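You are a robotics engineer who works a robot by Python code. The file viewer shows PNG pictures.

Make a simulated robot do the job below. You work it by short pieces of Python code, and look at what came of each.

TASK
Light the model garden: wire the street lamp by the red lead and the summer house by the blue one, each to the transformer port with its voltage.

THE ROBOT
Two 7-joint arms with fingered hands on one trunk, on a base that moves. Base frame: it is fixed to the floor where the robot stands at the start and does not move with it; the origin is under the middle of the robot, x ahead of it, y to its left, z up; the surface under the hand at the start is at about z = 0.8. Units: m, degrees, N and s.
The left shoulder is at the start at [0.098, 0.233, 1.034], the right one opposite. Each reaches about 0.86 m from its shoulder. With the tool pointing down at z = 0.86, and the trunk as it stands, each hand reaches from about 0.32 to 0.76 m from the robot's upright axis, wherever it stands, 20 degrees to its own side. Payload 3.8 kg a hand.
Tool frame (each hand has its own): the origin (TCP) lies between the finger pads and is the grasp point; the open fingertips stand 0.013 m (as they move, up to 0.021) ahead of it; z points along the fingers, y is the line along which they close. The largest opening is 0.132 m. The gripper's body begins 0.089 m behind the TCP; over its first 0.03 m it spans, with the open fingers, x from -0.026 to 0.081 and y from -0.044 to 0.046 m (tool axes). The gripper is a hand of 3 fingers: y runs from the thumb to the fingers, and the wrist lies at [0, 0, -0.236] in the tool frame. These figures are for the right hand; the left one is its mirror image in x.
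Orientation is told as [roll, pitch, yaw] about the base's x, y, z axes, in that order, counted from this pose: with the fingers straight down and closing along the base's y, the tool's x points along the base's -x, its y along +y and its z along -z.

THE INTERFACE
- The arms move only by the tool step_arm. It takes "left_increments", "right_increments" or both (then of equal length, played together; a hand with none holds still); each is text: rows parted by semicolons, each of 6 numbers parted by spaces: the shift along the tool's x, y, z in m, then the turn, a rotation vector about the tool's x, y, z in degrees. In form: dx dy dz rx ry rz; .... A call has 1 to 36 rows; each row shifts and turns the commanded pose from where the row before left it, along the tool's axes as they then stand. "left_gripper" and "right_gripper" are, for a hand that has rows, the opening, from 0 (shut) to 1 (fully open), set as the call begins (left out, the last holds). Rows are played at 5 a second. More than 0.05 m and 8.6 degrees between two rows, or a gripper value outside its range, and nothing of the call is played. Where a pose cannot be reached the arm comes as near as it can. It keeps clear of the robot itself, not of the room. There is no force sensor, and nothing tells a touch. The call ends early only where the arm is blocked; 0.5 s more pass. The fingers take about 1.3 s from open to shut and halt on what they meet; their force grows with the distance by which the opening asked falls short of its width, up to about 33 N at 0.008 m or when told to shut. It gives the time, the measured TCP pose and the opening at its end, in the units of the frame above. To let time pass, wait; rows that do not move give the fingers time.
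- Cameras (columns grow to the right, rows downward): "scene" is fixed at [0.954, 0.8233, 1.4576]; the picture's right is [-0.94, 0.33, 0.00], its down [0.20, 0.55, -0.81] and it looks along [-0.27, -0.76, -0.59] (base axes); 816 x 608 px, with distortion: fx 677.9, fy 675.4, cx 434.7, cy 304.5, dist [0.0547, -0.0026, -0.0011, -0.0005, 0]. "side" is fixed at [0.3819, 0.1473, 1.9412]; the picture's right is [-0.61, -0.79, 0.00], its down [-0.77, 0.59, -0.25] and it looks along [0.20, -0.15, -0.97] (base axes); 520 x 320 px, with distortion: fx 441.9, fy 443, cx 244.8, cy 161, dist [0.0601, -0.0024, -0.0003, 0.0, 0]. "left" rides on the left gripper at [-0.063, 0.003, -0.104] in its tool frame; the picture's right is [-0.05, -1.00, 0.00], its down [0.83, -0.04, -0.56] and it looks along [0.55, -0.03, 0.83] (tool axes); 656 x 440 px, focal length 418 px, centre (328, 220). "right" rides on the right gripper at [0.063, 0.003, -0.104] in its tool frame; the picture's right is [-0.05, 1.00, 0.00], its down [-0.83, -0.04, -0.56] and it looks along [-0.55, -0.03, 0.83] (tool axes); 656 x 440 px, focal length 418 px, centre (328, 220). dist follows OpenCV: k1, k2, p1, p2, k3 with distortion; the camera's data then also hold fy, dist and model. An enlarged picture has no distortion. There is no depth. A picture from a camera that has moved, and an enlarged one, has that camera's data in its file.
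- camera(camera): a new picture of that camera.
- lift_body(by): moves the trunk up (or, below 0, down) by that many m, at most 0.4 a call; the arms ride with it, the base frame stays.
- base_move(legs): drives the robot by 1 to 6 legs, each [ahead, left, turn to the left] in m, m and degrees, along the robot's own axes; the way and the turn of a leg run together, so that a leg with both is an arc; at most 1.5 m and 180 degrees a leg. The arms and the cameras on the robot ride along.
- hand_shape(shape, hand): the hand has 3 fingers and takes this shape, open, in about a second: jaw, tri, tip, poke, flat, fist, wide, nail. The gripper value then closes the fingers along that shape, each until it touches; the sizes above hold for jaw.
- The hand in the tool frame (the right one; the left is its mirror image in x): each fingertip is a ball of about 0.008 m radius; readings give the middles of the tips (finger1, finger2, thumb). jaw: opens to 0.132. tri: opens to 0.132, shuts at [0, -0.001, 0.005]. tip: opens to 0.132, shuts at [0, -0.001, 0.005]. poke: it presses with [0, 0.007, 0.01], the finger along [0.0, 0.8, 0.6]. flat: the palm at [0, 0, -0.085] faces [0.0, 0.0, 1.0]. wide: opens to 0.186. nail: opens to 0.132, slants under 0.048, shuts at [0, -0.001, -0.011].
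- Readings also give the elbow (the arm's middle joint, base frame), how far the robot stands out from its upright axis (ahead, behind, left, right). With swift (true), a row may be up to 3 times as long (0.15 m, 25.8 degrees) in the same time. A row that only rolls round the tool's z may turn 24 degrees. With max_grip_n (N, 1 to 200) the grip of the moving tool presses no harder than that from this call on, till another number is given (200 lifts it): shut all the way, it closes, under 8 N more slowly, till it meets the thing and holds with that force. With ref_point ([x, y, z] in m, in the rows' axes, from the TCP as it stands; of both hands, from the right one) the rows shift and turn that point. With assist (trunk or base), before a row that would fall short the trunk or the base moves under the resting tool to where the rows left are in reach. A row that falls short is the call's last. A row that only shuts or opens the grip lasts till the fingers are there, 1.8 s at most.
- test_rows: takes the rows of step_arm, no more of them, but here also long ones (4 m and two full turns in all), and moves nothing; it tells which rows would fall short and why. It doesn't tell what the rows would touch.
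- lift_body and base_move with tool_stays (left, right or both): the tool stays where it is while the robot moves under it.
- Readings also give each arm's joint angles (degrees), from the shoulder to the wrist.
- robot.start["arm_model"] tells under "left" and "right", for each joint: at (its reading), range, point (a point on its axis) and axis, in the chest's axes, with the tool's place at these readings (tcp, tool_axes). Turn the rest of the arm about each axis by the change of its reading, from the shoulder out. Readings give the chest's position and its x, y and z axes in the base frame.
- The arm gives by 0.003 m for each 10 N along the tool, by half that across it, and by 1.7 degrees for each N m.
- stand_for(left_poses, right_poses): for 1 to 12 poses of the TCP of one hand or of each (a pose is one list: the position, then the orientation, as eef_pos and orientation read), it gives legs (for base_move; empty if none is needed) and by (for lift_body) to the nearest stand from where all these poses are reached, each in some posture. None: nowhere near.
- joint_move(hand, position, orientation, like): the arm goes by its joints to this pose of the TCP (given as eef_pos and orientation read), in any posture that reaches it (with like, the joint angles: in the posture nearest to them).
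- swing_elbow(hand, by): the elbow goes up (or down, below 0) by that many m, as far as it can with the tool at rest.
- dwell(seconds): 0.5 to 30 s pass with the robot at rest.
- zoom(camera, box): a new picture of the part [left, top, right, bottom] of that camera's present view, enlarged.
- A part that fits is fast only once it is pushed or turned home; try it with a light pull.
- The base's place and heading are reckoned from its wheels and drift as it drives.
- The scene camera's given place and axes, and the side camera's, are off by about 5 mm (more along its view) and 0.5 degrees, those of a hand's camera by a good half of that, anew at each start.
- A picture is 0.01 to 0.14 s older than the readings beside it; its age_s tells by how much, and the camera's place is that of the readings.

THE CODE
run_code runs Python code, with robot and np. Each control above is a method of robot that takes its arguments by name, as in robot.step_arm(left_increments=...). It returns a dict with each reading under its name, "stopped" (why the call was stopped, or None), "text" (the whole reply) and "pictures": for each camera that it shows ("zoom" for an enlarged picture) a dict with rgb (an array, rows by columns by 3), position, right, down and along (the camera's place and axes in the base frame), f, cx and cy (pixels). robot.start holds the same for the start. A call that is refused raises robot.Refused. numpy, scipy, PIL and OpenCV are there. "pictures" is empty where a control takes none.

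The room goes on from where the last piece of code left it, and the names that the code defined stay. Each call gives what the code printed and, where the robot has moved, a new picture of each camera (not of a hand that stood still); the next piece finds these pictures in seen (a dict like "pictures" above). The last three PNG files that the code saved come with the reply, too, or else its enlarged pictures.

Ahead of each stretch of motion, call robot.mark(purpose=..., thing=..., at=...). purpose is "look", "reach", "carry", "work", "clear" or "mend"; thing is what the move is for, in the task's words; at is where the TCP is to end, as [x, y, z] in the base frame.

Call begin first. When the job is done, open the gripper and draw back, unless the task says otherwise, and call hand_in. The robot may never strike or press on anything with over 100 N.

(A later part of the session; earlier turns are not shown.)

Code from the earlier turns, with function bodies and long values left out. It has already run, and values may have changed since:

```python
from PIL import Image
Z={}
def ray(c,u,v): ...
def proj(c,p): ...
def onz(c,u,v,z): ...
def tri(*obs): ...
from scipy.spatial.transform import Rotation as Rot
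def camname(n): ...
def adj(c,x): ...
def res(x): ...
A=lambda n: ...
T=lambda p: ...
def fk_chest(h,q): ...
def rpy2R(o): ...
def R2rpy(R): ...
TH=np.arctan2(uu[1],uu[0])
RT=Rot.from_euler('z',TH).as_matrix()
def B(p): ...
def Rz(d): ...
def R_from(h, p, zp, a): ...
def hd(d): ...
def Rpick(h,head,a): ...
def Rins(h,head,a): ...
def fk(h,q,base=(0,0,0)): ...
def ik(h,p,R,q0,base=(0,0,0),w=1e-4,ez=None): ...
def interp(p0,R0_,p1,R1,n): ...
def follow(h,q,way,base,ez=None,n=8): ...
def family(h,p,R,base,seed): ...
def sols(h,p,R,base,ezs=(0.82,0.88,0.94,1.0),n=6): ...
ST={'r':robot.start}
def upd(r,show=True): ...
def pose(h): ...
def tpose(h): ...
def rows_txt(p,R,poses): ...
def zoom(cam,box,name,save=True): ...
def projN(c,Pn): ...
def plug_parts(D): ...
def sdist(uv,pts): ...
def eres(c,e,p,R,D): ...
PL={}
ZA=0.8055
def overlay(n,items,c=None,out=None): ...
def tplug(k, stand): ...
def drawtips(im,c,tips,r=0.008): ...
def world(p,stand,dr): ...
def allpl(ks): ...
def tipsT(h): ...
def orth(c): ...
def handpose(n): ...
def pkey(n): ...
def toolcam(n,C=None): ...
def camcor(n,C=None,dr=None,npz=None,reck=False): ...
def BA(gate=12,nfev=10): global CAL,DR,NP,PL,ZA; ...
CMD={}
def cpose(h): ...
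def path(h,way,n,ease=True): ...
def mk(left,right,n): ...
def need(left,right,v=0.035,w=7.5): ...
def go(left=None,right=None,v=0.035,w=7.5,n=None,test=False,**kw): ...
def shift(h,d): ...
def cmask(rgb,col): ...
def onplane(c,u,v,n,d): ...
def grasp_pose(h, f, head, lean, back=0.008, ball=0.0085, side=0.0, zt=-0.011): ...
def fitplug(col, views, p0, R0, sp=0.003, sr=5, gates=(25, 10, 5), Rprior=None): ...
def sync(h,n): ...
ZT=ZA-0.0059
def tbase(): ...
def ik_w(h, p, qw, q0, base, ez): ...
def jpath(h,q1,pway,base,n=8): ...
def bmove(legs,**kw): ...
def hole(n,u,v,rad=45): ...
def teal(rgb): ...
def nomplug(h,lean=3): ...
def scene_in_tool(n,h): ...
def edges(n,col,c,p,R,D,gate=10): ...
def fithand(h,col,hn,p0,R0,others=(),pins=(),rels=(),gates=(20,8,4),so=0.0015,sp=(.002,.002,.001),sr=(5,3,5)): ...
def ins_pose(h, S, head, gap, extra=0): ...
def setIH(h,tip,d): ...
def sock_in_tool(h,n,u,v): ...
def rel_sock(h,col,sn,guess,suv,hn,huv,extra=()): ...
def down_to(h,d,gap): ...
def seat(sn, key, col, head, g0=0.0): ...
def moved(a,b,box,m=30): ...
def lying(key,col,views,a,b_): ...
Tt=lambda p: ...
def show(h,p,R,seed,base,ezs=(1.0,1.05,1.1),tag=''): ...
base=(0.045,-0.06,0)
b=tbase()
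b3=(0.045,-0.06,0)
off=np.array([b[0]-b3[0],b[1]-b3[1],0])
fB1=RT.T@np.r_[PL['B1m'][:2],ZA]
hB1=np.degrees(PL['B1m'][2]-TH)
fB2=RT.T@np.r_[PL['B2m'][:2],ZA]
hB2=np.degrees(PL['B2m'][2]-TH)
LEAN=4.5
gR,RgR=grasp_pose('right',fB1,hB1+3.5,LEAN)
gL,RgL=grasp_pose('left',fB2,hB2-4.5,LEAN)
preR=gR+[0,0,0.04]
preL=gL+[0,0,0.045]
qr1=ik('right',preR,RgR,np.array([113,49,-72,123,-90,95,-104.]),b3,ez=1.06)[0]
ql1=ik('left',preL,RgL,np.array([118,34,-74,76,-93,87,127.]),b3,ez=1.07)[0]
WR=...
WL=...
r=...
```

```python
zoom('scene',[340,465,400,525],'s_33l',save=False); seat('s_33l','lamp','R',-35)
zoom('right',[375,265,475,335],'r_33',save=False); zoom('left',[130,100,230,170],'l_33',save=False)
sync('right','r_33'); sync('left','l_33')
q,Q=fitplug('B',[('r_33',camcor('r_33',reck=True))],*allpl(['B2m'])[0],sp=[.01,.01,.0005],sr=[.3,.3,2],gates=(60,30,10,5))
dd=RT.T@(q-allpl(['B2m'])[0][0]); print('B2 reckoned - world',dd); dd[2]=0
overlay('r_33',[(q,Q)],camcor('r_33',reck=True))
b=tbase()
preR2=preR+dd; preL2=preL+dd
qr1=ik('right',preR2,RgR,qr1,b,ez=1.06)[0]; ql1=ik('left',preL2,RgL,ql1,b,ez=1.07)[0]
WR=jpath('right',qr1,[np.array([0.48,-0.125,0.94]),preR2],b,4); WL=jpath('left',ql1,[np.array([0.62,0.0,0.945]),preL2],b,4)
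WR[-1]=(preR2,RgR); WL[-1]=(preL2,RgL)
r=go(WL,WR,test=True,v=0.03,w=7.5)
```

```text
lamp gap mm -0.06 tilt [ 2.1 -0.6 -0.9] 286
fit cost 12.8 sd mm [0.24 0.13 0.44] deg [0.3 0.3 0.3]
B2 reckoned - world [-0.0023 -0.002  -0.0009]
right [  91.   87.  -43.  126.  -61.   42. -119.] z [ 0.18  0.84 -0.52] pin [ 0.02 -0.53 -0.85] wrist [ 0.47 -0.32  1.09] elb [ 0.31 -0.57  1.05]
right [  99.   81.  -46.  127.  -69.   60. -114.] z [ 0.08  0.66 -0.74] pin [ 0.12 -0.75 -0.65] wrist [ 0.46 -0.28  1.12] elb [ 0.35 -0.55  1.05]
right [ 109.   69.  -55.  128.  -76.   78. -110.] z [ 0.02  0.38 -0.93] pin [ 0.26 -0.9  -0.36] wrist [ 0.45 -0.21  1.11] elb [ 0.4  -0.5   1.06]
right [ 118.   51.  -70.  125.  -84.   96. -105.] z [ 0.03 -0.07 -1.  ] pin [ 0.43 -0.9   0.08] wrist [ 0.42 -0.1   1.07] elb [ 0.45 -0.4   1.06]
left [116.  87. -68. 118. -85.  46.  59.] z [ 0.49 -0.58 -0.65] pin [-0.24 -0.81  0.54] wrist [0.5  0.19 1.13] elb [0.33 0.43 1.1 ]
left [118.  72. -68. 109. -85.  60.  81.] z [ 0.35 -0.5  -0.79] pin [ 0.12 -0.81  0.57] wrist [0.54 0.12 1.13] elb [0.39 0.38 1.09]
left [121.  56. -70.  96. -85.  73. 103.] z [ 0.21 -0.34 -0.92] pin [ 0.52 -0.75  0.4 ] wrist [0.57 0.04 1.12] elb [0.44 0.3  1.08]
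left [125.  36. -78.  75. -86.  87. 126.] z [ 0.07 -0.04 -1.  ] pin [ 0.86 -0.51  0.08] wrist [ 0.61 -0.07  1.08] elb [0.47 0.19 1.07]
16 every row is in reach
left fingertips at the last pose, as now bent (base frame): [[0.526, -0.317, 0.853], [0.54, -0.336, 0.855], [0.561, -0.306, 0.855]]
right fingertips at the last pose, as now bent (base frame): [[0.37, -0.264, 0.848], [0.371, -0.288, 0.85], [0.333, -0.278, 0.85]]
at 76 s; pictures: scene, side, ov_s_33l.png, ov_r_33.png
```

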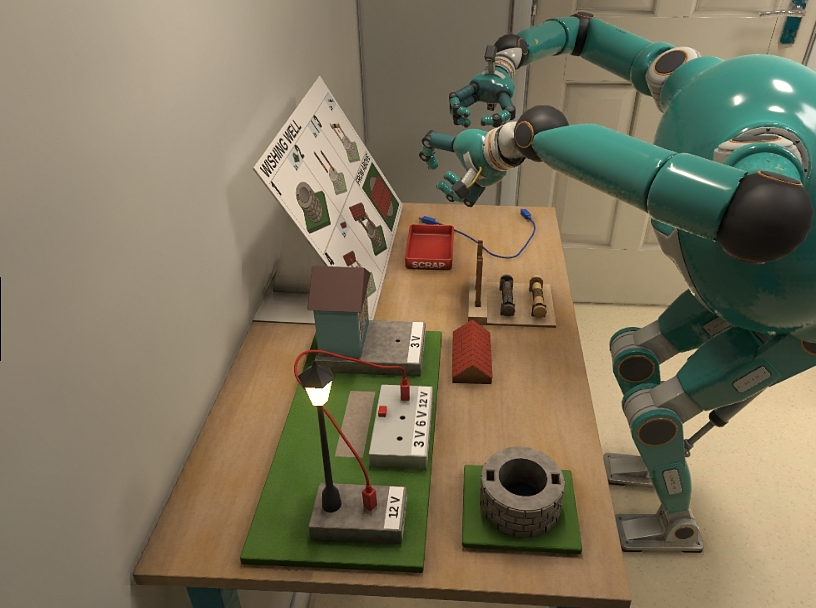

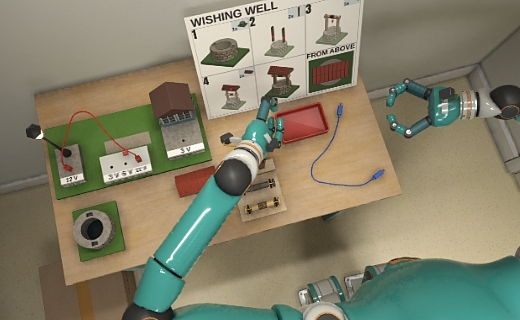

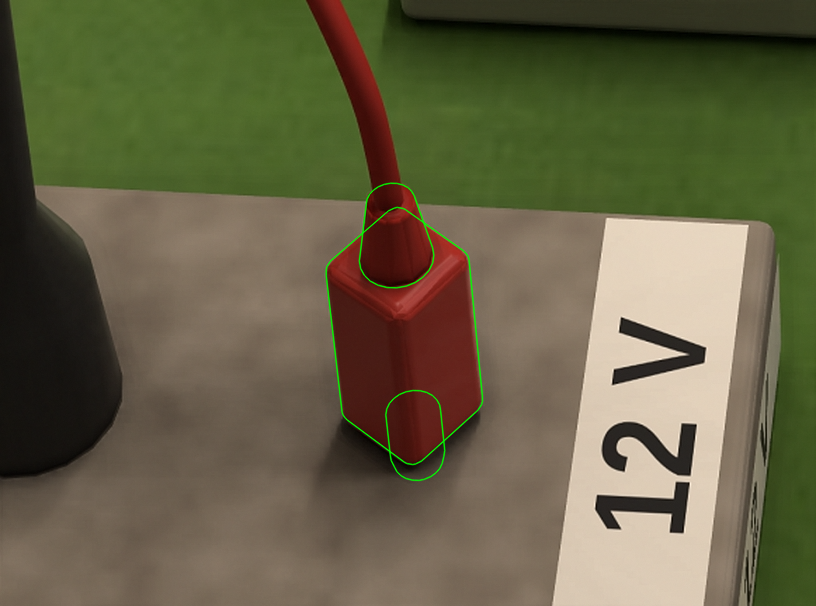

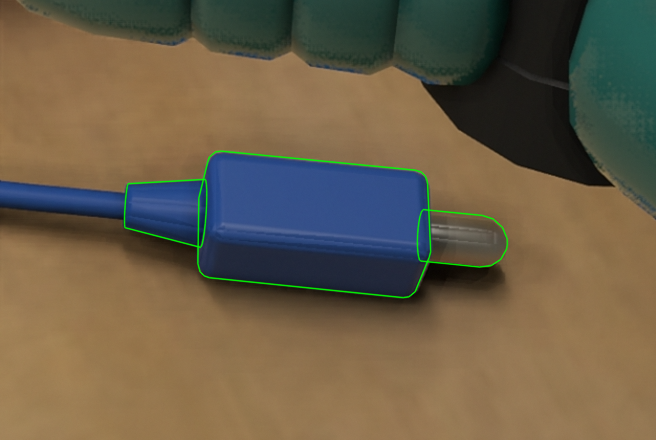

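```python
r=go(WL,WR,v=0.03,w=7.5)
zoom('left',[150,40,510,320],'l_34'); zoom('right',[150,40,510,320],'r_34'); zoom('scene',[400,160,560,280],'s_34')
```

```text
rows 16 stopped None t 79.3
left T [ 0.6282 -0.0801  0.8436] read-cmd mm [ 0.4 -0.8  0.4] deg [ 0.1  0.  -0. ] w 0.0172 q [130.  37. -88.  76. -78.  81. 124.] elb [0.46 0.18 1.1 ]
   tips [[-0.0118, 0.017, -0.0108], [0.0118, 0.0169, -0.0105], [-0.0003, -0.018, -0.0123]]
right T [ 0.4342 -0.1185  0.8363] read-cmd mm [ 1.7  0.7 -1.9] deg [ 0.  -0.1 -0. ] w 0.0187 q [ 123.   51.  -76.  124.  -83.   91. -106.] elb [ 0.45 -0.4   1.09]
   tips [[0.0124, 0.0184, -0.0104], [-0.0113, 0.0176, -0.011], [-0.0007, -0.0191, -0.0123]]
at 79 s; pictures: scene, right, left, side, l_34.png, r_34.png, s_34.png
```

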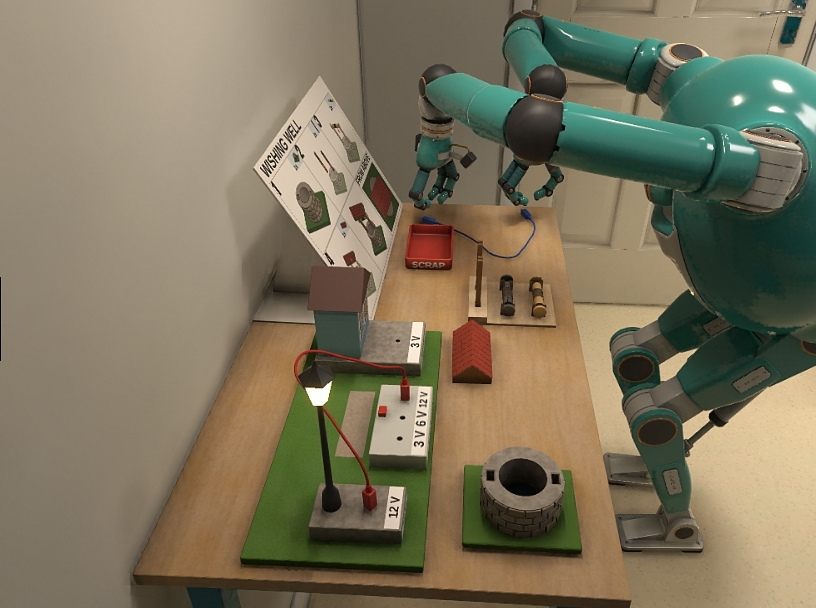

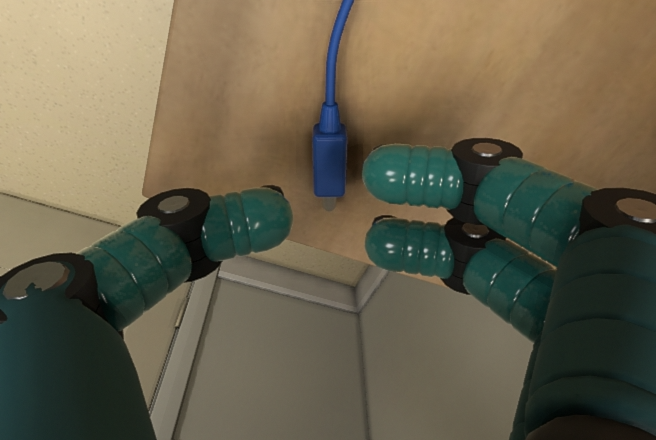

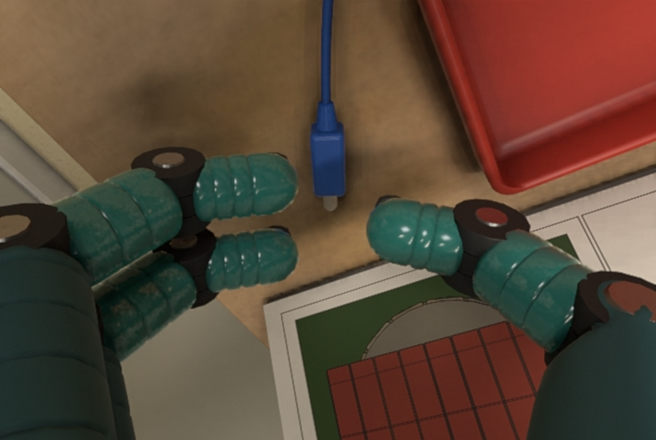

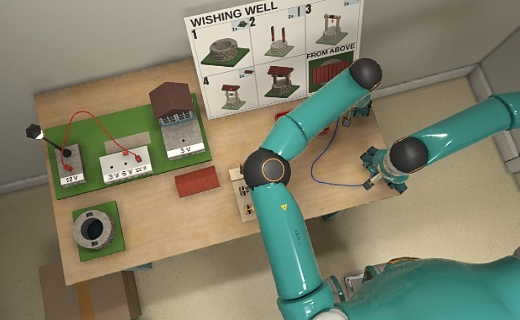

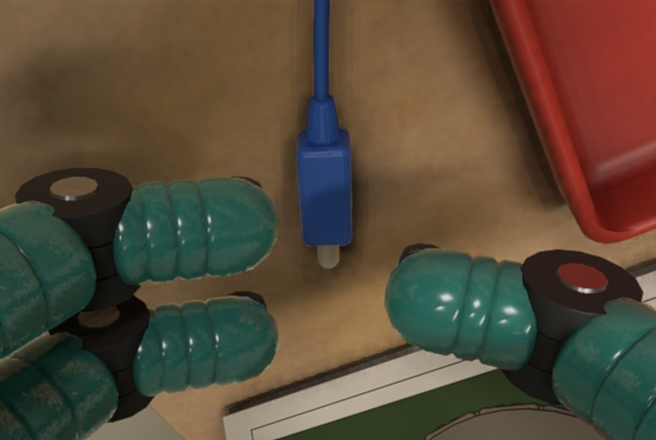

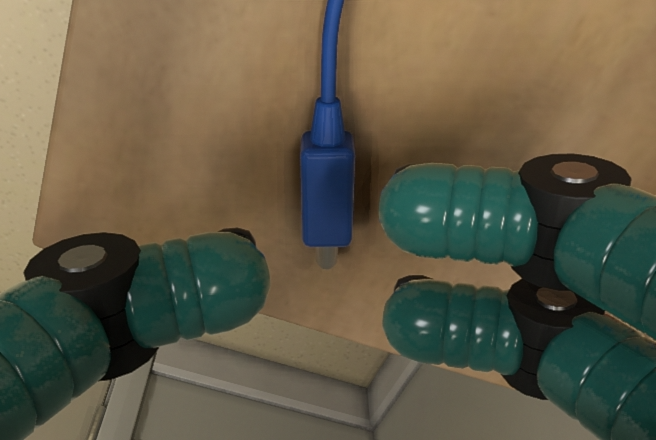

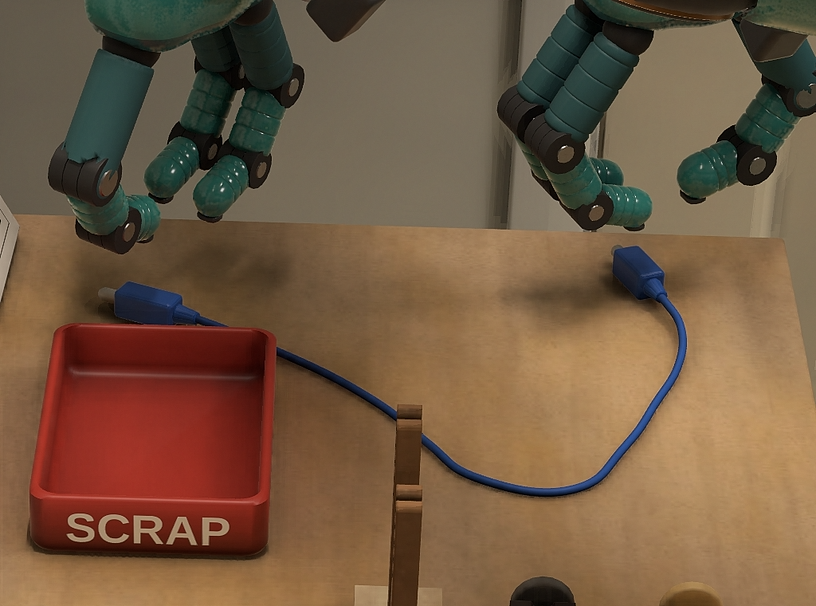

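```python
def locate(h,n,key):
    # plug on the table in the reckoned table frame, with the hand's bookkept pose set to this picture's
    p1,R1=CMD[h]; p2,R2=handpose(n); p=p2*0.6+p1*0.4; CMD[h]=(p,R2)
    c=toolcam(n); c['position']=p+R2@c['position']
    for a in('right','down','along'): c[a]=R2@c[a]
    q0,Q0=allpl([key])[0]
    q,Q=fitplug(key[0],[(n,c)],q0+B(dd),Q0,sp=[.01,.01,.0004],sr=[.3,.3,2],gates=(30,10,5))
    overlay(n,[(q,Q)],c); f=RT.T@q; head=np.degrees(np.arctan2(Q[1,0],Q[0,0])-TH); print(h,f,head); return f,head,c
fB2,hB2,cL=locate('left','l_34','B2m'); fB1,hB1,cR=locate('right','r_34','B1m')
print('rim',[Tt(onz(cL,u,v,ZT+.021)) for u,v in[(492,0),(535,120),(572,222)]])
gL,RgL=grasp_pose('left',fB2,hB2-4.5,LEAN,back=0.0083,side=0.002); gR,RgR=grasp_pose('right',fB1,hB1+3,LEAN,back=0.0083,side=0.0005)
for nm,t,rad in[('ball',[0,-.018,-.012],.008),('DIP',[0,-.0395,-.017],.0095),('DIP edge',[-.0095,-.0395,-.017],.0095),('mid',[0,-.045,-.028],.0095),('PIP',[0,-.055,-.049],.012)]:
    x=gL+RgL@np.array(t); print(nm,x,'v max',round(x[1]+rad,4))
print('left tips in plug frame',((gL+np.array(ST['r']['left_fingertips'])@RgL.T)-fB2)@Rz(hB2))
print('right tips in plug frame',((gR+np.array(ST['r']['right_fingertips'])@RgR.T)-fB1)@Rz(hB1))
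```

```text
fit cost 10.6 sd mm [0.13 0.16 0.31] deg [0.3 0.3 0.2]
left [ 0.6452 -0.0891  0.8057] -25.566985695750514
fit cost 9.6 sd mm [0.06 0.2  0.31] deg [0.3 0.3 0.2]
right [ 0.4415 -0.1378  0.8055] -67.79813850826174
rim [array([ 0.6062, -0.0361,  0.8208]), array([ 0.6314, -0.0361,  0.8208]), array([ 0.658 , -0.0359,  0.8208])]
ball [ 0.6356 -0.065   0.8102] v max -0.057
DIP [ 0.646  -0.0462  0.8152] v max -0.0367
DIP edge [ 0.6378 -0.0415  0.8144] v max -0.032
mid [ 0.648  -0.041   0.8262] v max -0.0315
PIP [ 0.6516 -0.0315  0.8471] v max -0.0195
left tips in plug frame [[-0.0334 -0.0164  0.0024]
 [-0.0099 -0.0182  0.0039]
 [-0.0193  0.0176  0.0047]]
right tips in plug frame [[-0.0335  0.0172  0.0022]
 [-0.0099  0.0176  0.0046]
 [-0.0187 -0.0196  0.0051]]
at 79 s; pictures: ov_l_34.png, ov_r_34.png
```

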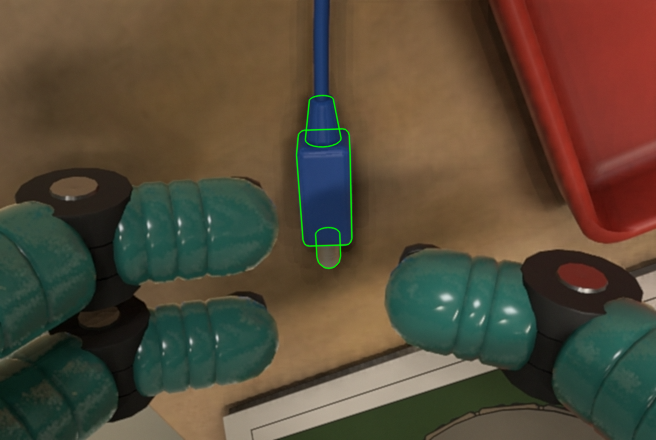

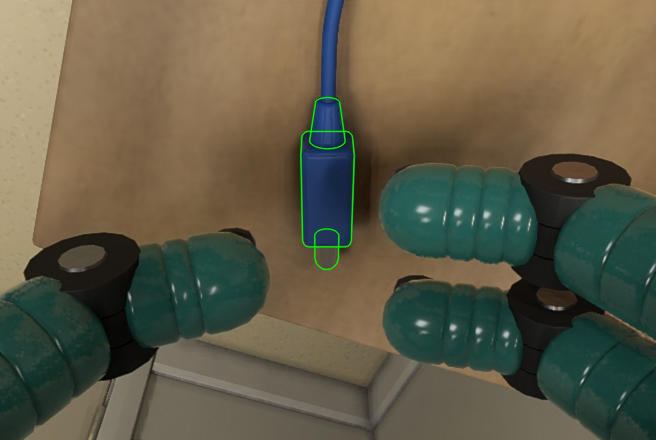

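```python
gL,RgL=grasp_pose('left',fB2,hB2-4.5,3,back=0.0083,side=0.0048,ball=0.0083); gR,RgR=grasp_pose('right',fB1,hB1+3,3.5,back=0.0083,side=0.0012,ball=0.0083)
# roll the right hand a little so that its thumb comes lower
ax=hd(hB1); s=1 if (Rot.from_rotvec(.03*ax).as_matrix()@RgR@[0,-1,0])[2]<0 else -1
piv=gR+RgR@[0,0.018,-0.011]; Rr_=Rot.from_rotvec(s*np.radians(1.2)*ax).as_matrix(); gR=piv+Rr_@(gR-piv); RgR=Rr_@RgR
robot.mark(purpose='reach',thing='blue lead',at=list(B(gL)))
r=go([(gL+[0,0,0.022],RgL),(gL,RgL)],[(gR+[0,0,0.02],RgR),(gR,RgR)],v=0.009)
zoom('left',[190,110,470,320],'l_35',save=False); zoom('right',[190,110,470,320],'r_35',save=False); zoom('scene',[400,180,480,260],'s_35')
ims=[];TP={}
for h,n,f,hh in(('left','l_35',fB2,hB2),('right','r_35',fB1,hB1)):
    p,R=cpose(h); pp,RR=R.T@(f-p),R.T@Rz(hh)
    q,Q=fitplug('B',[(n,toolcam(n))],pp,RR,sr=[.5,.5,4]); TP[h]=(q,Q)
    print(h,'expected',pp,'found',q,np.degrees(Rot.from_matrix(RR.T@Q).as_rotvec()));print((np.array(r[h+'_fingertips'])-q)@Q)
    ims.append(overlay(n,[(q,Q)],toolcam(n),out='/tmp/x.png'))
Image.fromarray(np.hstack(ims)).save('a.png')
```

```text
rows 6 stopped None t 81.1
left T [ 0.6251 -0.0831  0.7986] read-cmd mm [-0.6  0.3  0.9] deg [-0.2 -0.3 -0.3] w 0.0173 q [126.  35. -90.  75. -80.  78. 126.] elb [0.46 0.18 1.07]
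   tips [[-0.0118, 0.017, -0.0108], [0.0118, 0.0169, -0.0105], [-0.0003, -0.018, -0.0123]]
right T [ 0.4327 -0.1193  0.7988] read-cmd mm [-1.8  0.1  1.3] deg [-0.3  0.2 -0.3] w 0.0187 q [ 119.   51.  -79.  125.  -89.   88. -104.] elb [ 0.45 -0.4   1.06]
   tips [[0.0124, 0.0184, -0.0104], [-0.0113, 0.0176, -0.011], [-0.0007, -0.0191, -0.0123]]
fit cost 9.7 sd mm [0.24 0.07 0.32] deg [0.4 0.5 0.2]
left expected [ 0.0201 -0.0048 -0.007 ] found [ 0.0203 -0.0049 -0.007 ] [0.0819 0.3937 0.0128]
[[-0.0339 -0.0192  0.0019]
 [-0.0104 -0.021   0.003 ]
 [-0.0198  0.0147  0.004 ]]
fit cost 6.4 sd mm [0.24 0.07 0.32] deg [0.4 0.5 0.2]
right expected [-0.0201 -0.0013 -0.0068] found [-0.0207 -0.0006 -0.0057] [-0.0876  0.1851 -0.0023]
[[-0.0343  0.0171  0.003 ]
 [-0.0107  0.0175  0.0051]
 [-0.0194 -0.0197  0.0049]]
at 81 s; pictures: scene, right, left, side, s_35.png, x.png, a.png
```

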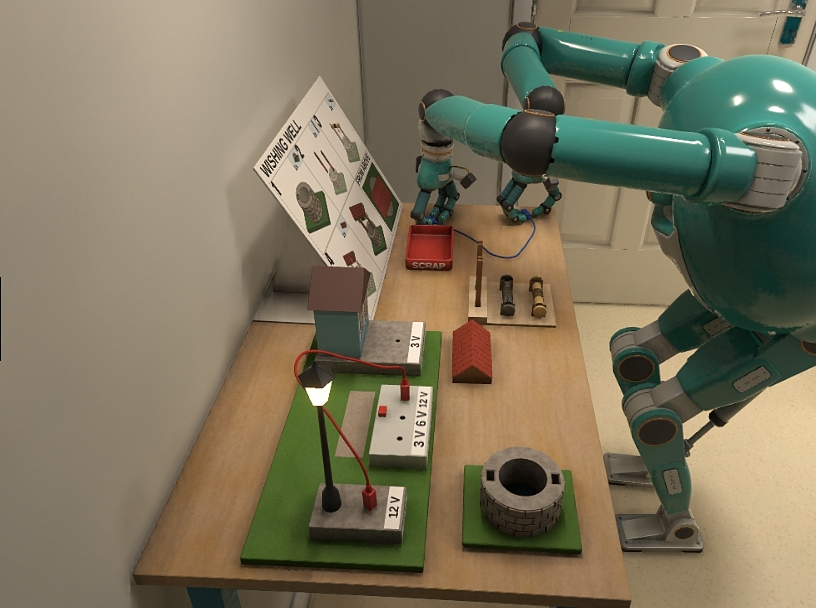

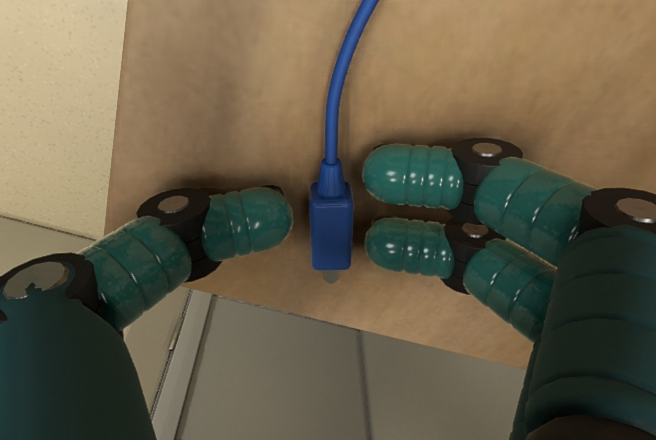

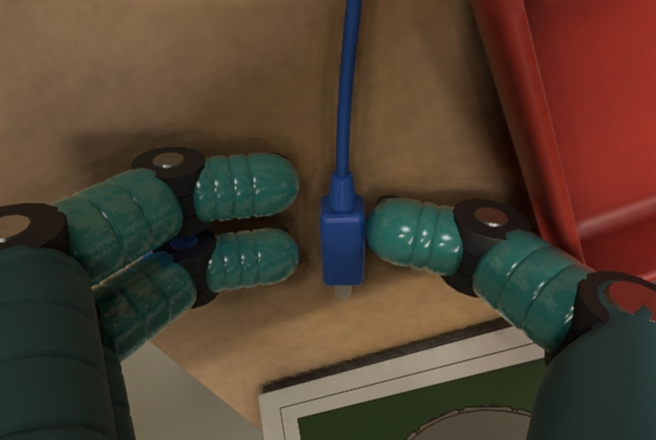

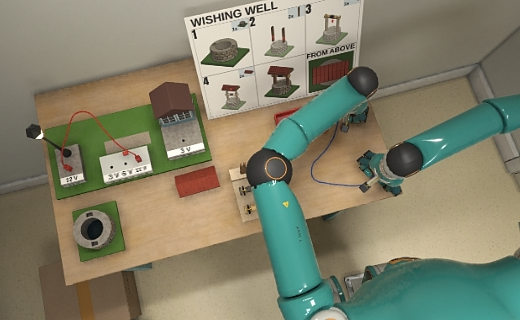

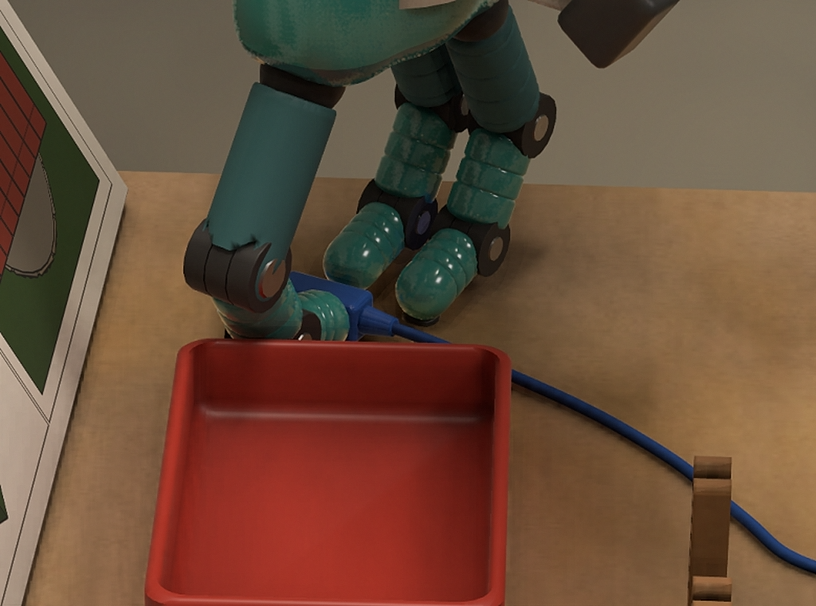

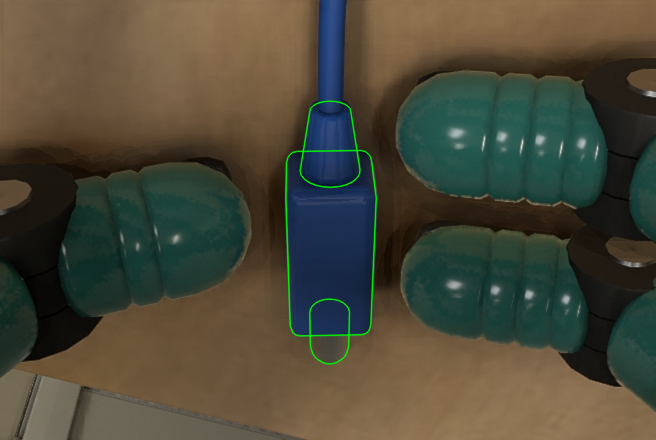

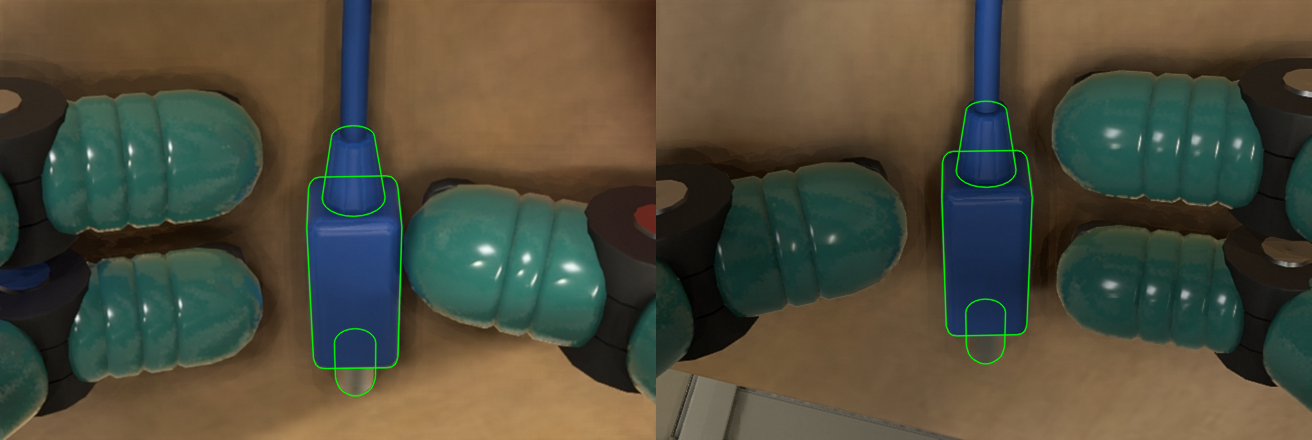

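```python
pL,RL=cpose('left'); pR,RR_=cpose('right')
r=go([(pL+0.0005*hd(hB2)-[0,0,0.0004],RL)],[(pR+0.0008*hd(hB1)-[0,0,0.0019],RR_)],n=1)
pL,RL=cpose('left'); pR,RR_=cpose('right')
r=go([(pL-0.002*RL[:,1],RL)],[(pR,RR_)],n=4,left_gripper=0.0,right_gripper=0.0,max_grip_n=12)
zoom('left',[190,110,470,320],'l_36',save=False); zoom('right',[190,110,470,320],'r_36',save=False); zoom('scene',[490,180,570,240],'s_36')
Image.fromarray(np.hstack([Z['l_36']['rgb'],Z['r_36']['rgb']])).save('a.png')
```

```text
rows 1 stopped None t 81.6
left T [ 0.6257 -0.0832  0.7984] read-cmd mm [-0.5  0.4  1.1] deg [-0.2 -0.3 -0.2] w 0.0173 q [126.  35. -90.  74. -80.  78. 125.] elb [0.47 0.18 1.08]
   tips [[-0.0118, 0.017, -0.0108], [0.0118, 0.0169, -0.0105], [-0.0003, -0.018, -0.0123]]
right T [ 0.4345 -0.1199  0.7965] read-cmd mm [-0.3  0.2  0.9] deg [-0.1  0.2 -0.1] w 0.0187 q [ 118.   51.  -79.  125.  -89.   88. -104.] elb [ 0.45 -0.4   1.07]
   tips [[0.0124, 0.0184, -0.0104], [-0.0113, 0.0176, -0.011], [-0.0007, -0.0191, -0.0123]]
rows 4 stopped None t 83.2
left T [ 0.6261 -0.0814  0.7962] read-cmd mm [-1.1  0.4 -1.1] deg [-0.2 -0.3 -0.2] w 0.0071 q [126.  35. -90.  74. -80.  78. 125.] elb [0.47 0.18 1.07]
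   tips [[-0.0116, 0.0095, -0.012], [0.0117, 0.0108, -0.0112], [0.0, -0.0131, -0.0131]]
right T [ 0.4337 -0.1201  0.7974] read-cmd mm [-1.1  0.1  1.8] deg [-0.2  0.3 -0.3] w 0.0081 q [ 118.   51.  -79.  125.  -89.   88. -104.] elb [ 0.45 -0.4   1.07]
   tips [[0.0125, 0.0109, -0.0127], [-0.0124, 0.0118, -0.0106], [-0.0002, -0.0123, -0.0128]]
at 83 s; pictures: scene, right, left, side, s_36.png, a.png
```

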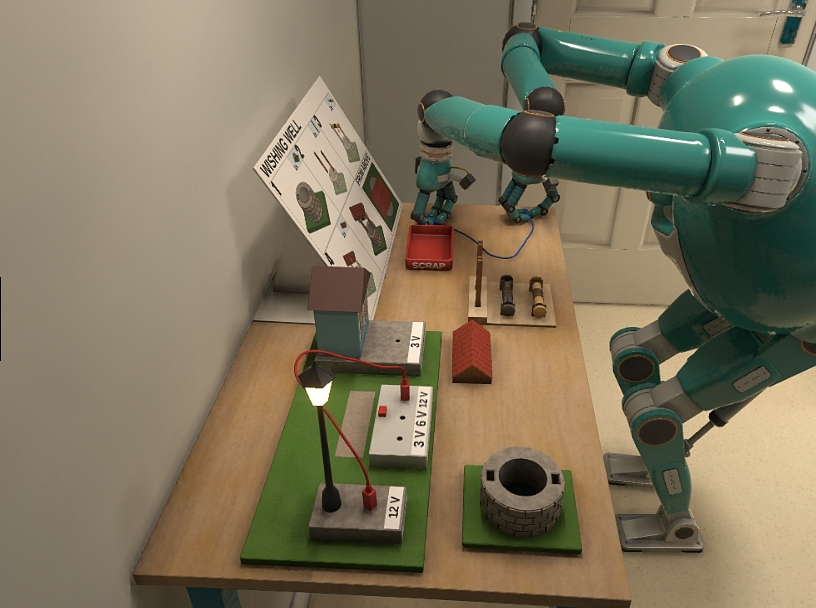

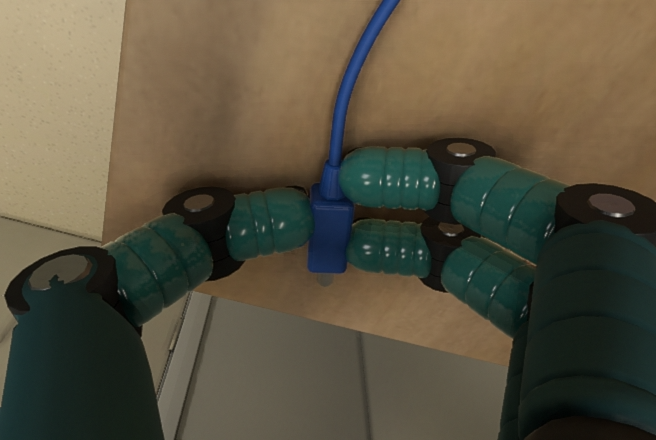

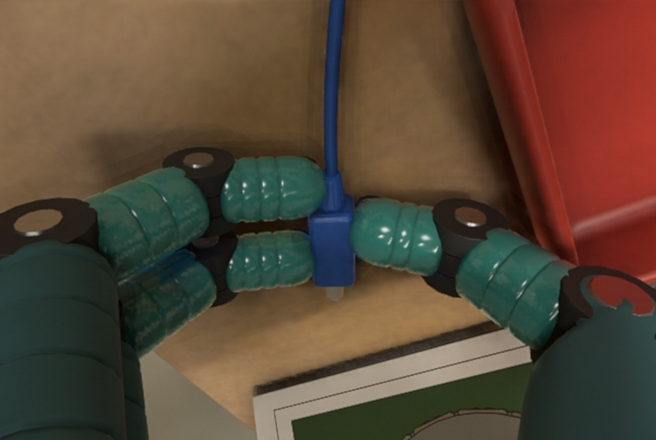

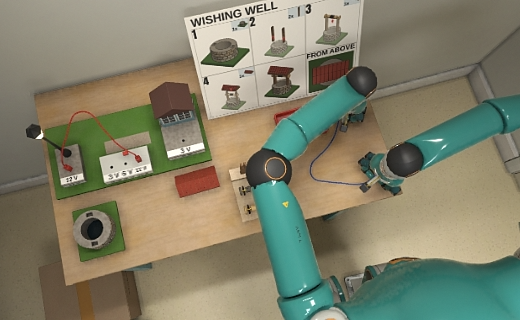

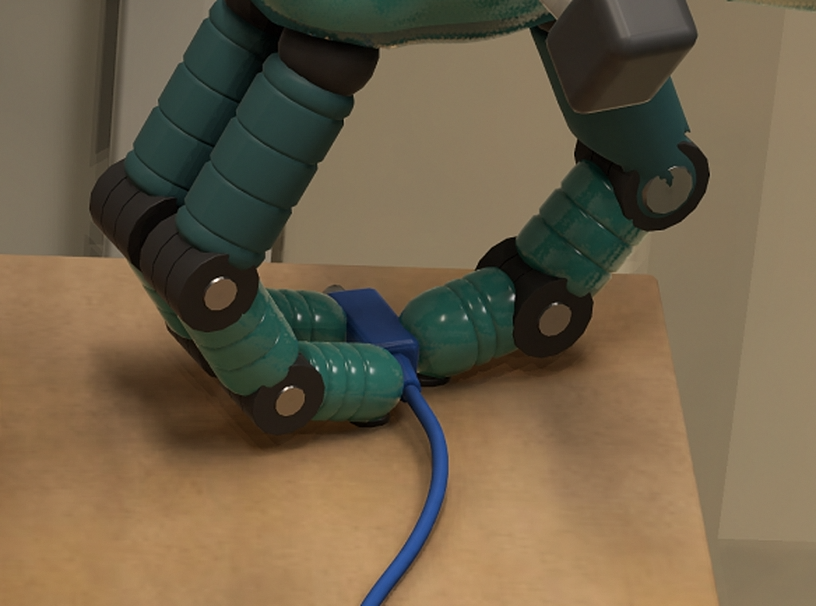

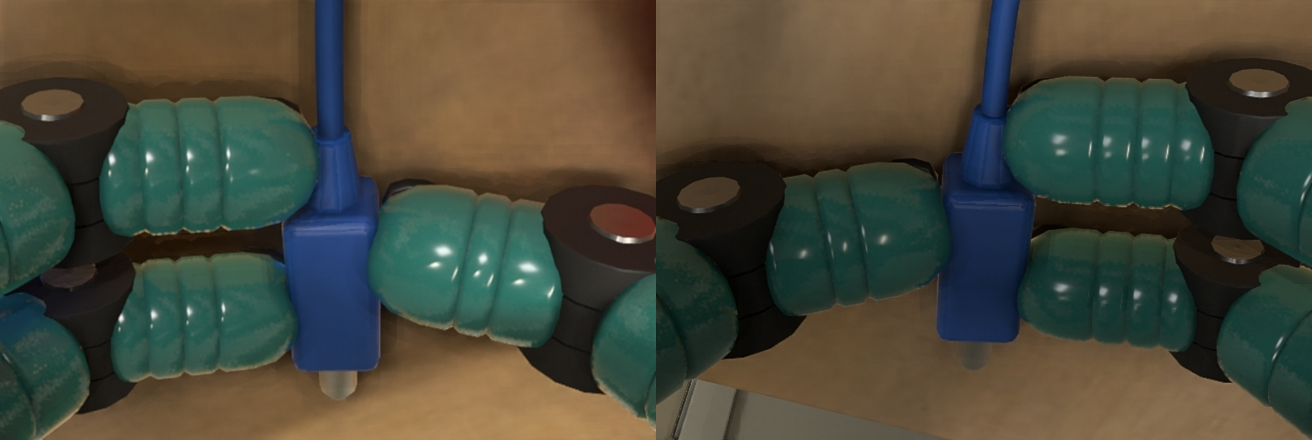

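```python
robot.mark(purpose='carry',thing='blue lead',at=list(B([0.627,-0.082,0.84])))
r=go(shift('left',[0,-0.001,0.042]),shift('right',[0,0,0.042]),v=0.008)
zoom('left',[190,110,470,320],'l_37',save=False); zoom('right',[190,110,470,320],'r_37',save=False); zoom('scene',[490,165,570,225],'s_37r'); zoom('scene',[395,165,475,225],'s_37l')
Image.fromarray(np.hstack([Z['l_37']['rgb'],Z['r_37']['rgb']])).save('a.png')
```

```text
rows 7 stopped None t 85.0
left T [ 0.6273 -0.0814  0.839 ] read-cmd mm [ 0.1  1.4 -0.3] deg [-0.2 -0.3 -0.3] w 0.0067 q [129.  36. -88.  74. -78.  82. 124.] elb [0.46 0.18 1.1 ]
   tips [[-0.0116, 0.0095, -0.012], [0.0117, 0.0108, -0.0112], [-0.0002, -0.0125, -0.0125]]
right T [ 0.4352 -0.1202  0.838 ] read-cmd mm [ 0.4 -0.   0.4] deg [-0.1  0.2 -0.2] w 0.0074 q [ 122.   52.  -76.  125.  -84.   90. -105.] elb [ 0.45 -0.41  1.09]
   tips [[0.0125, 0.0109, -0.0127], [-0.0127, 0.0117, -0.0106], [-0.0002, -0.0123, -0.0128]]
at 85 s; pictures: scene, right, left, side, s_37r.png, s_37l.png, a.png
```

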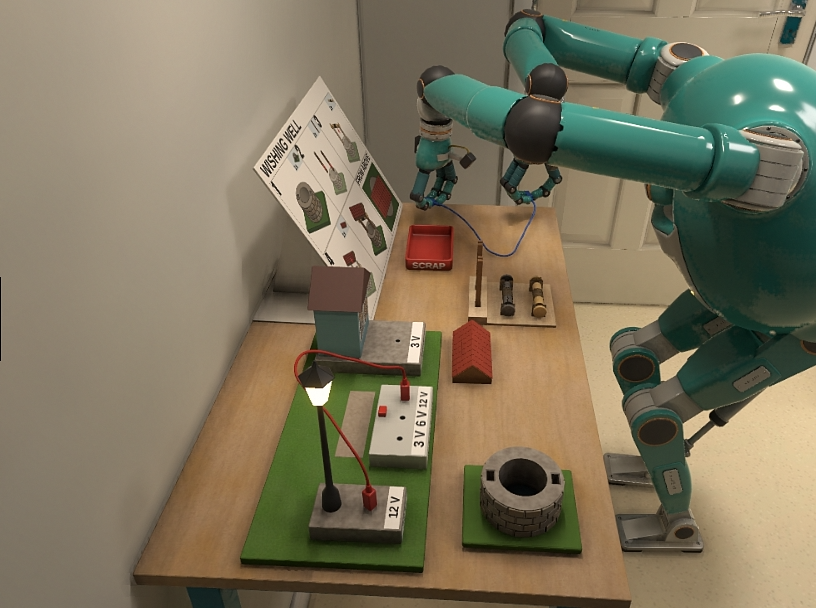

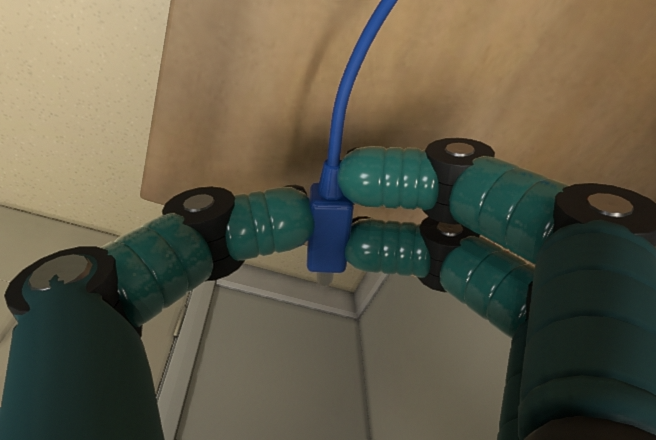

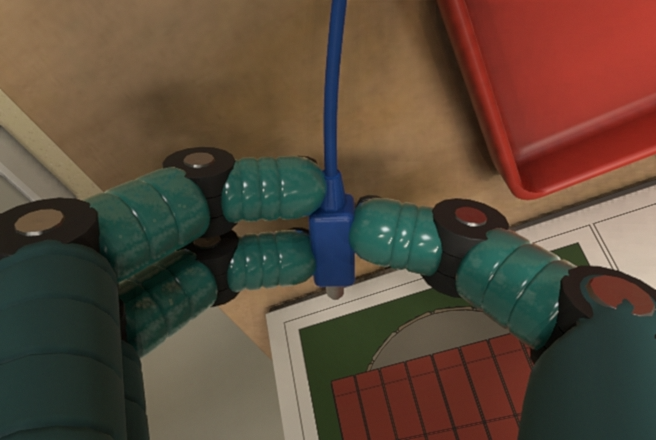

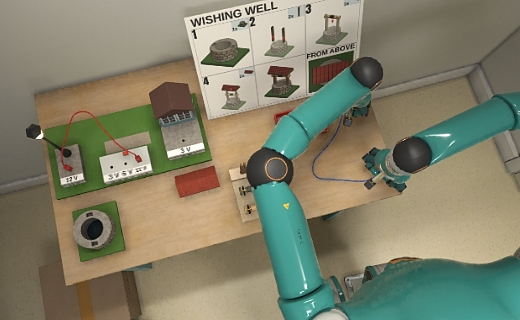

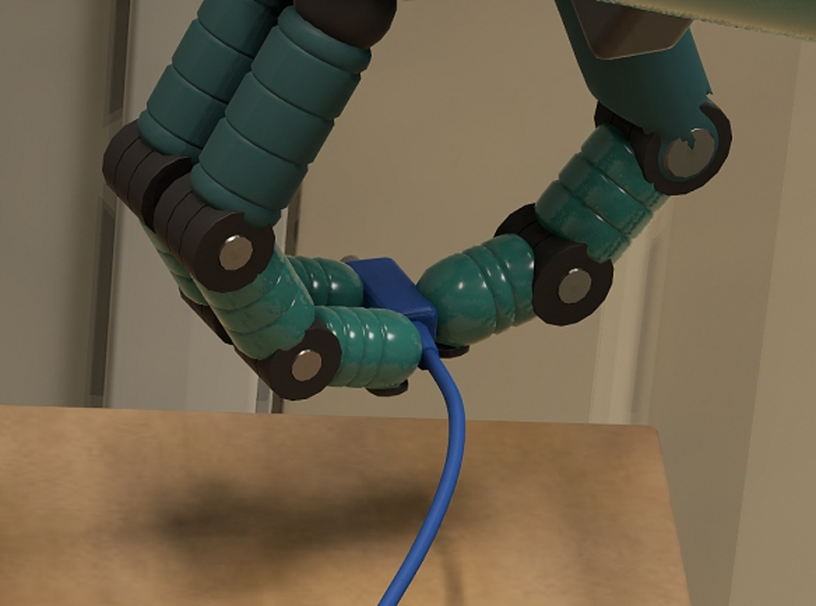

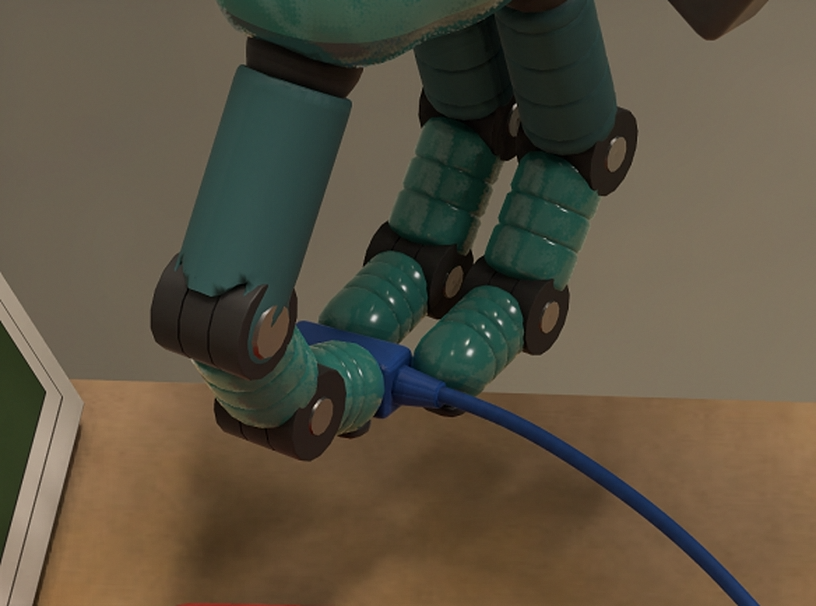

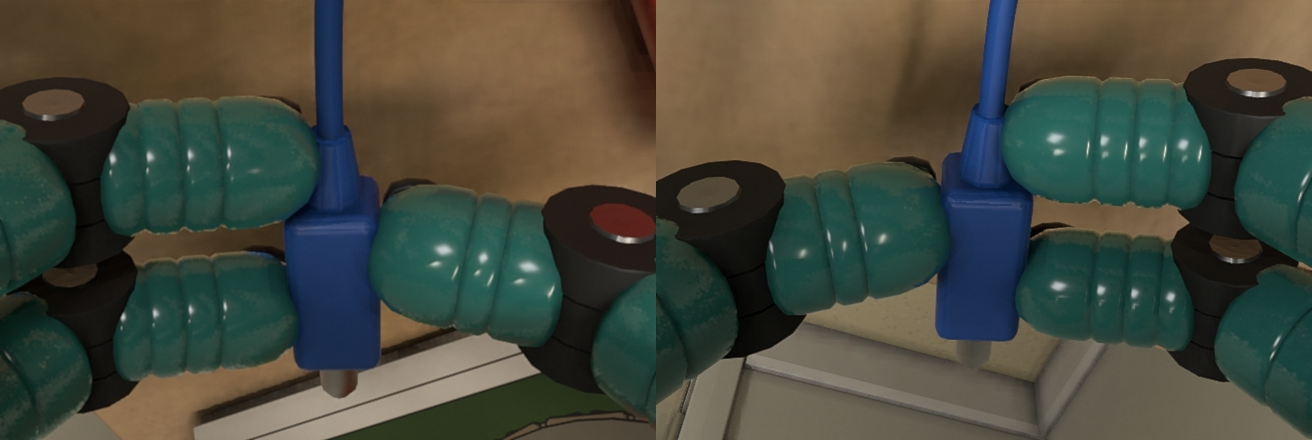

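```python
b=tbase()
qr1=ik('right',np.array([0.62,-0.125,1.0]),Rins('right',50,8),np.array([108,75,-80,122,-30,-15,-137.]),b,ez=1.06)[0]
ql1=ik('left',np.array([0.605,0.06,1.0]),Rins('left',-45,12),np.array([90,95,-55,118,-80,10,-95.]),b,ez=1.07)[0]
print(qr1.round(0),ql1.round(0))
WR=jpath('right',qr1,[np.array(x) for x in[(0.49,-0.17,0.92),(0.57,-0.17,0.985),(0.61,-0.14,1.0),(0.62,-0.125,1.0)]],b,12)
WL=jpath('left',ql1,[np.array(x) for x in[(0.61,-0.02,0.93),(0.60,0.02,0.99),(0.60,0.045,1.0),(0.605,0.06,1.0)]],b,12)
print([round(np.linalg.norm(a[0]-c[0]),3) for a,c in zip(WR,WL)])
print('left camera',[(p+R@[-.075,0,-.1]).round(2) for p,R in WL])
r=robot.test_rows(left_increments=rows_txt(*CMD['left'],[(RT@p,RT@R) for p,R in WL]),right_increments=rows_txt(*CMD['right'],[(RT@p,RT@R) for p,R in WR])); print(r['text'])
```

```text
[ 111.   88.  -79.  128.   -0.  -16. -172.] [  86.   96.  -50.  133. -143.   18.  -27.]
right [ 117.   68.  -67.  127.  -77.   81. -111.] z [-0.01  0.2  -0.98] pin [ 0.29 -0.94 -0.19] wrist [ 0.45 -0.19  1.1 ] elb [ 0.4  -0.49  1.08]
right [ 112.   79.  -62.  126.  -70.   72. -116.] z [ 0.    0.4  -0.92] pin [ 0.17 -0.9  -0.39] wrist [ 0.47 -0.26  1.11] elb [ 0.36 -0.53  1.08]
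right [ 108.   86.  -59.  123.  -63.   63. -122.] z [ 0.04  0.56 -0.82] pin [ 0.08 -0.82 -0.56] wrist [ 0.48 -0.3   1.11] elb [ 0.33 -0.56  1.08]
right [ 105.   90.  -58.  120.  -56.   55. -127.] z [ 0.1   0.7  -0.71] pin [ 0.03 -0.71 -0.7 ] wrist [ 0.49 -0.34  1.11] elb [ 0.31 -0.57  1.08]
right [ 103.   92.  -58.  117.  -49.   46. -133.] z [ 0.18  0.8  -0.58] pin [-0.01 -0.59 -0.81] wrist [ 0.5  -0.36  1.11] elb [ 0.3  -0.58  1.08]
right [ 102.   93.  -61.  116.  -42.   37. -139.] z [ 0.25  0.85 -0.46] pin [-0.03 -0.47 -0.88] wrist [ 0.51 -0.37  1.09] elb [ 0.3  -0.58  1.08]
right [ 104.   93.  -66.  116.  -35.   28. -144.] z [ 0.32  0.88 -0.36] pin [-0.04 -0.36 -0.93] wrist [ 0.51 -0.37  1.08] elb [ 0.3  -0.58  1.08]
right [ 106.   91.  -71.  117.  -28.   19. -150.] z [ 0.37  0.89 -0.27] pin [-0.04 -0.27 -0.96] wrist [ 0.51 -0.36  1.06] elb [ 0.3  -0.57  1.08]
right [ 108.   90.  -75.  119.  -21.   10. -155.] z [ 0.44  0.88 -0.21] pin [-0.05 -0.2  -0.98] wrist [ 0.51 -0.35  1.05] elb [ 0.31 -0.57  1.08]
right [ 109.   90.  -77.  122.  -14.    1. -161.] z [ 0.5   0.85 -0.16] pin [-0.06 -0.15 -0.99] wrist [ 0.5  -0.33  1.04] elb [ 0.31 -0.57  1.08]
right [ 110.   89.  -79.  125.   -7.   -7. -166.] z [ 0.57  0.81 -0.14] pin [-0.08 -0.12 -0.99] wrist [ 0.48 -0.32  1.03] elb [ 0.32 -0.56  1.08]
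right [ 111.   88.  -79.  128.   -0.  -16. -172.] z [ 0.64  0.76 -0.14] pin [-0.09 -0.11 -0.99] wrist [ 0.47 -0.3   1.03] elb [ 0.32 -0.56  1.08]
left [125.  49. -78.  90. -83.  76. 112.] z [ 0.15 -0.22 -0.96] pin [ 0.65 -0.71  0.26] wrist [ 0.58 -0.01  1.1 ] elb [0.45 0.26 1.09]
left [122.  59. -72. 103. -89.  71.  99.] z [ 0.28 -0.33 -0.9 ] pin [ 0.37 -0.83  0.42] wrist [0.55 0.04 1.12] elb [0.43 0.31 1.09]
left [119.  67. -67. 112. -94.  66.  86.] z [ 0.39 -0.42 -0.82] pin [ 0.07 -0.88  0.48] wrist [0.52 0.08 1.12] elb [0.41 0.35 1.08]
left [ 115.   73.  -63.  120. -100.   60.   74.] z [ 0.49 -0.48 -0.73] pin [-0.22 -0.88  0.42] wrist [0.49 0.11 1.13] elb [0.38 0.38 1.08]
left [ 112.   79.  -59.  125. -105.   55.   61.] z [ 0.58 -0.52 -0.63] pin [-0.47 -0.84  0.28] wrist [0.47 0.13 1.13] elb [0.36 0.41 1.08]
left [ 108.   83.  -57.  129. -111.   50.   49.] z [ 0.63 -0.55 -0.54] pin [-0.63 -0.78  0.06] wrist [0.45 0.15 1.12] elb [0.34 0.43 1.08]
left [ 105.   87.  -55.  132. -116.   44.   36.] z [ 0.67 -0.58 -0.47] pin [-0.71 -0.68 -0.18] wrist [0.44 0.17 1.11] elb [0.32 0.44 1.08]
left [ 101.   89.  -54.  133. -122.   39.   23.] z [ 0.69 -0.6  -0.41] pin [-0.72 -0.55 -0.42] wrist [0.44 0.18 1.09] elb [0.31 0.45 1.07]
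left [  97.   92.  -53.  134. -127.   34.   11.] z [ 0.7  -0.62 -0.35] pin [-0.66 -0.39 -0.64] wrist [0.43 0.19 1.08] elb [0.3  0.46 1.07]
left [  93.   94.  -52.  134. -132.   29.   -2.] z [ 0.71 -0.64 -0.3 ] pin [-0.54 -0.22 -0.81] wrist [0.43 0.2  1.07] elb [0.28 0.46 1.07]
left [  89.   95.  -51.  134. -138.   23.  -15.] z [ 0.7  -0.67 -0.25] pin [-0.36 -0.03 -0.93] wrist [0.44 0.21 1.06] elb [0.28 0.47 1.07]
left [  86.   96.  -50.  133. -143.   18.  -27.] z [ 0.69 -0.69 -0.21] pin [-0.15  0.15 -0.98] wrist [0.44 0.22 1.05] elb [0.27 0.47 1.06]
[np.float64(0.19), np.float64(0.192), np.float64(0.192), np.float64(0.188), np.float64(0.187), np.float64(0.192), np.float64(0.194), np.float64(0.189), np.float64(0.185), np.float64(0.185), np.float64(0.185), np.float64(0.186)]
left camera [array([0.56, 0.02, 0.95]), array([0.56, 0.06, 0.96]), array([0.57, 0.09, 0.98]), array([0.57, 0.11, 1.  ]), array([0.58, 0.12, 1.02]), array([0.58, 0.13, 1.04]), array([0.59, 0.14, 1.06]), array([0.58, 0.14, 1.07]), array([0.58, 0.14, 1.08]), array([0.57, 0.13, 1.09]), array([0.56, 0.13, 1.09]), array([0.55, 0.12, 1.09])]
every row is in reach
left fingertips at the last pose, as now bent (base frame): [[0.586, -0.167, 1.014], [0.586, -0.163, 0.99], [0.564, -0.174, 1.002]]
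right fingertips at the last pose, as now bent (base frame): [[0.518, -0.37, 1.014], [0.516, -0.371, 0.99], [0.505, -0.351, 1.002]]
at 85 s; pictures: scene, side
```

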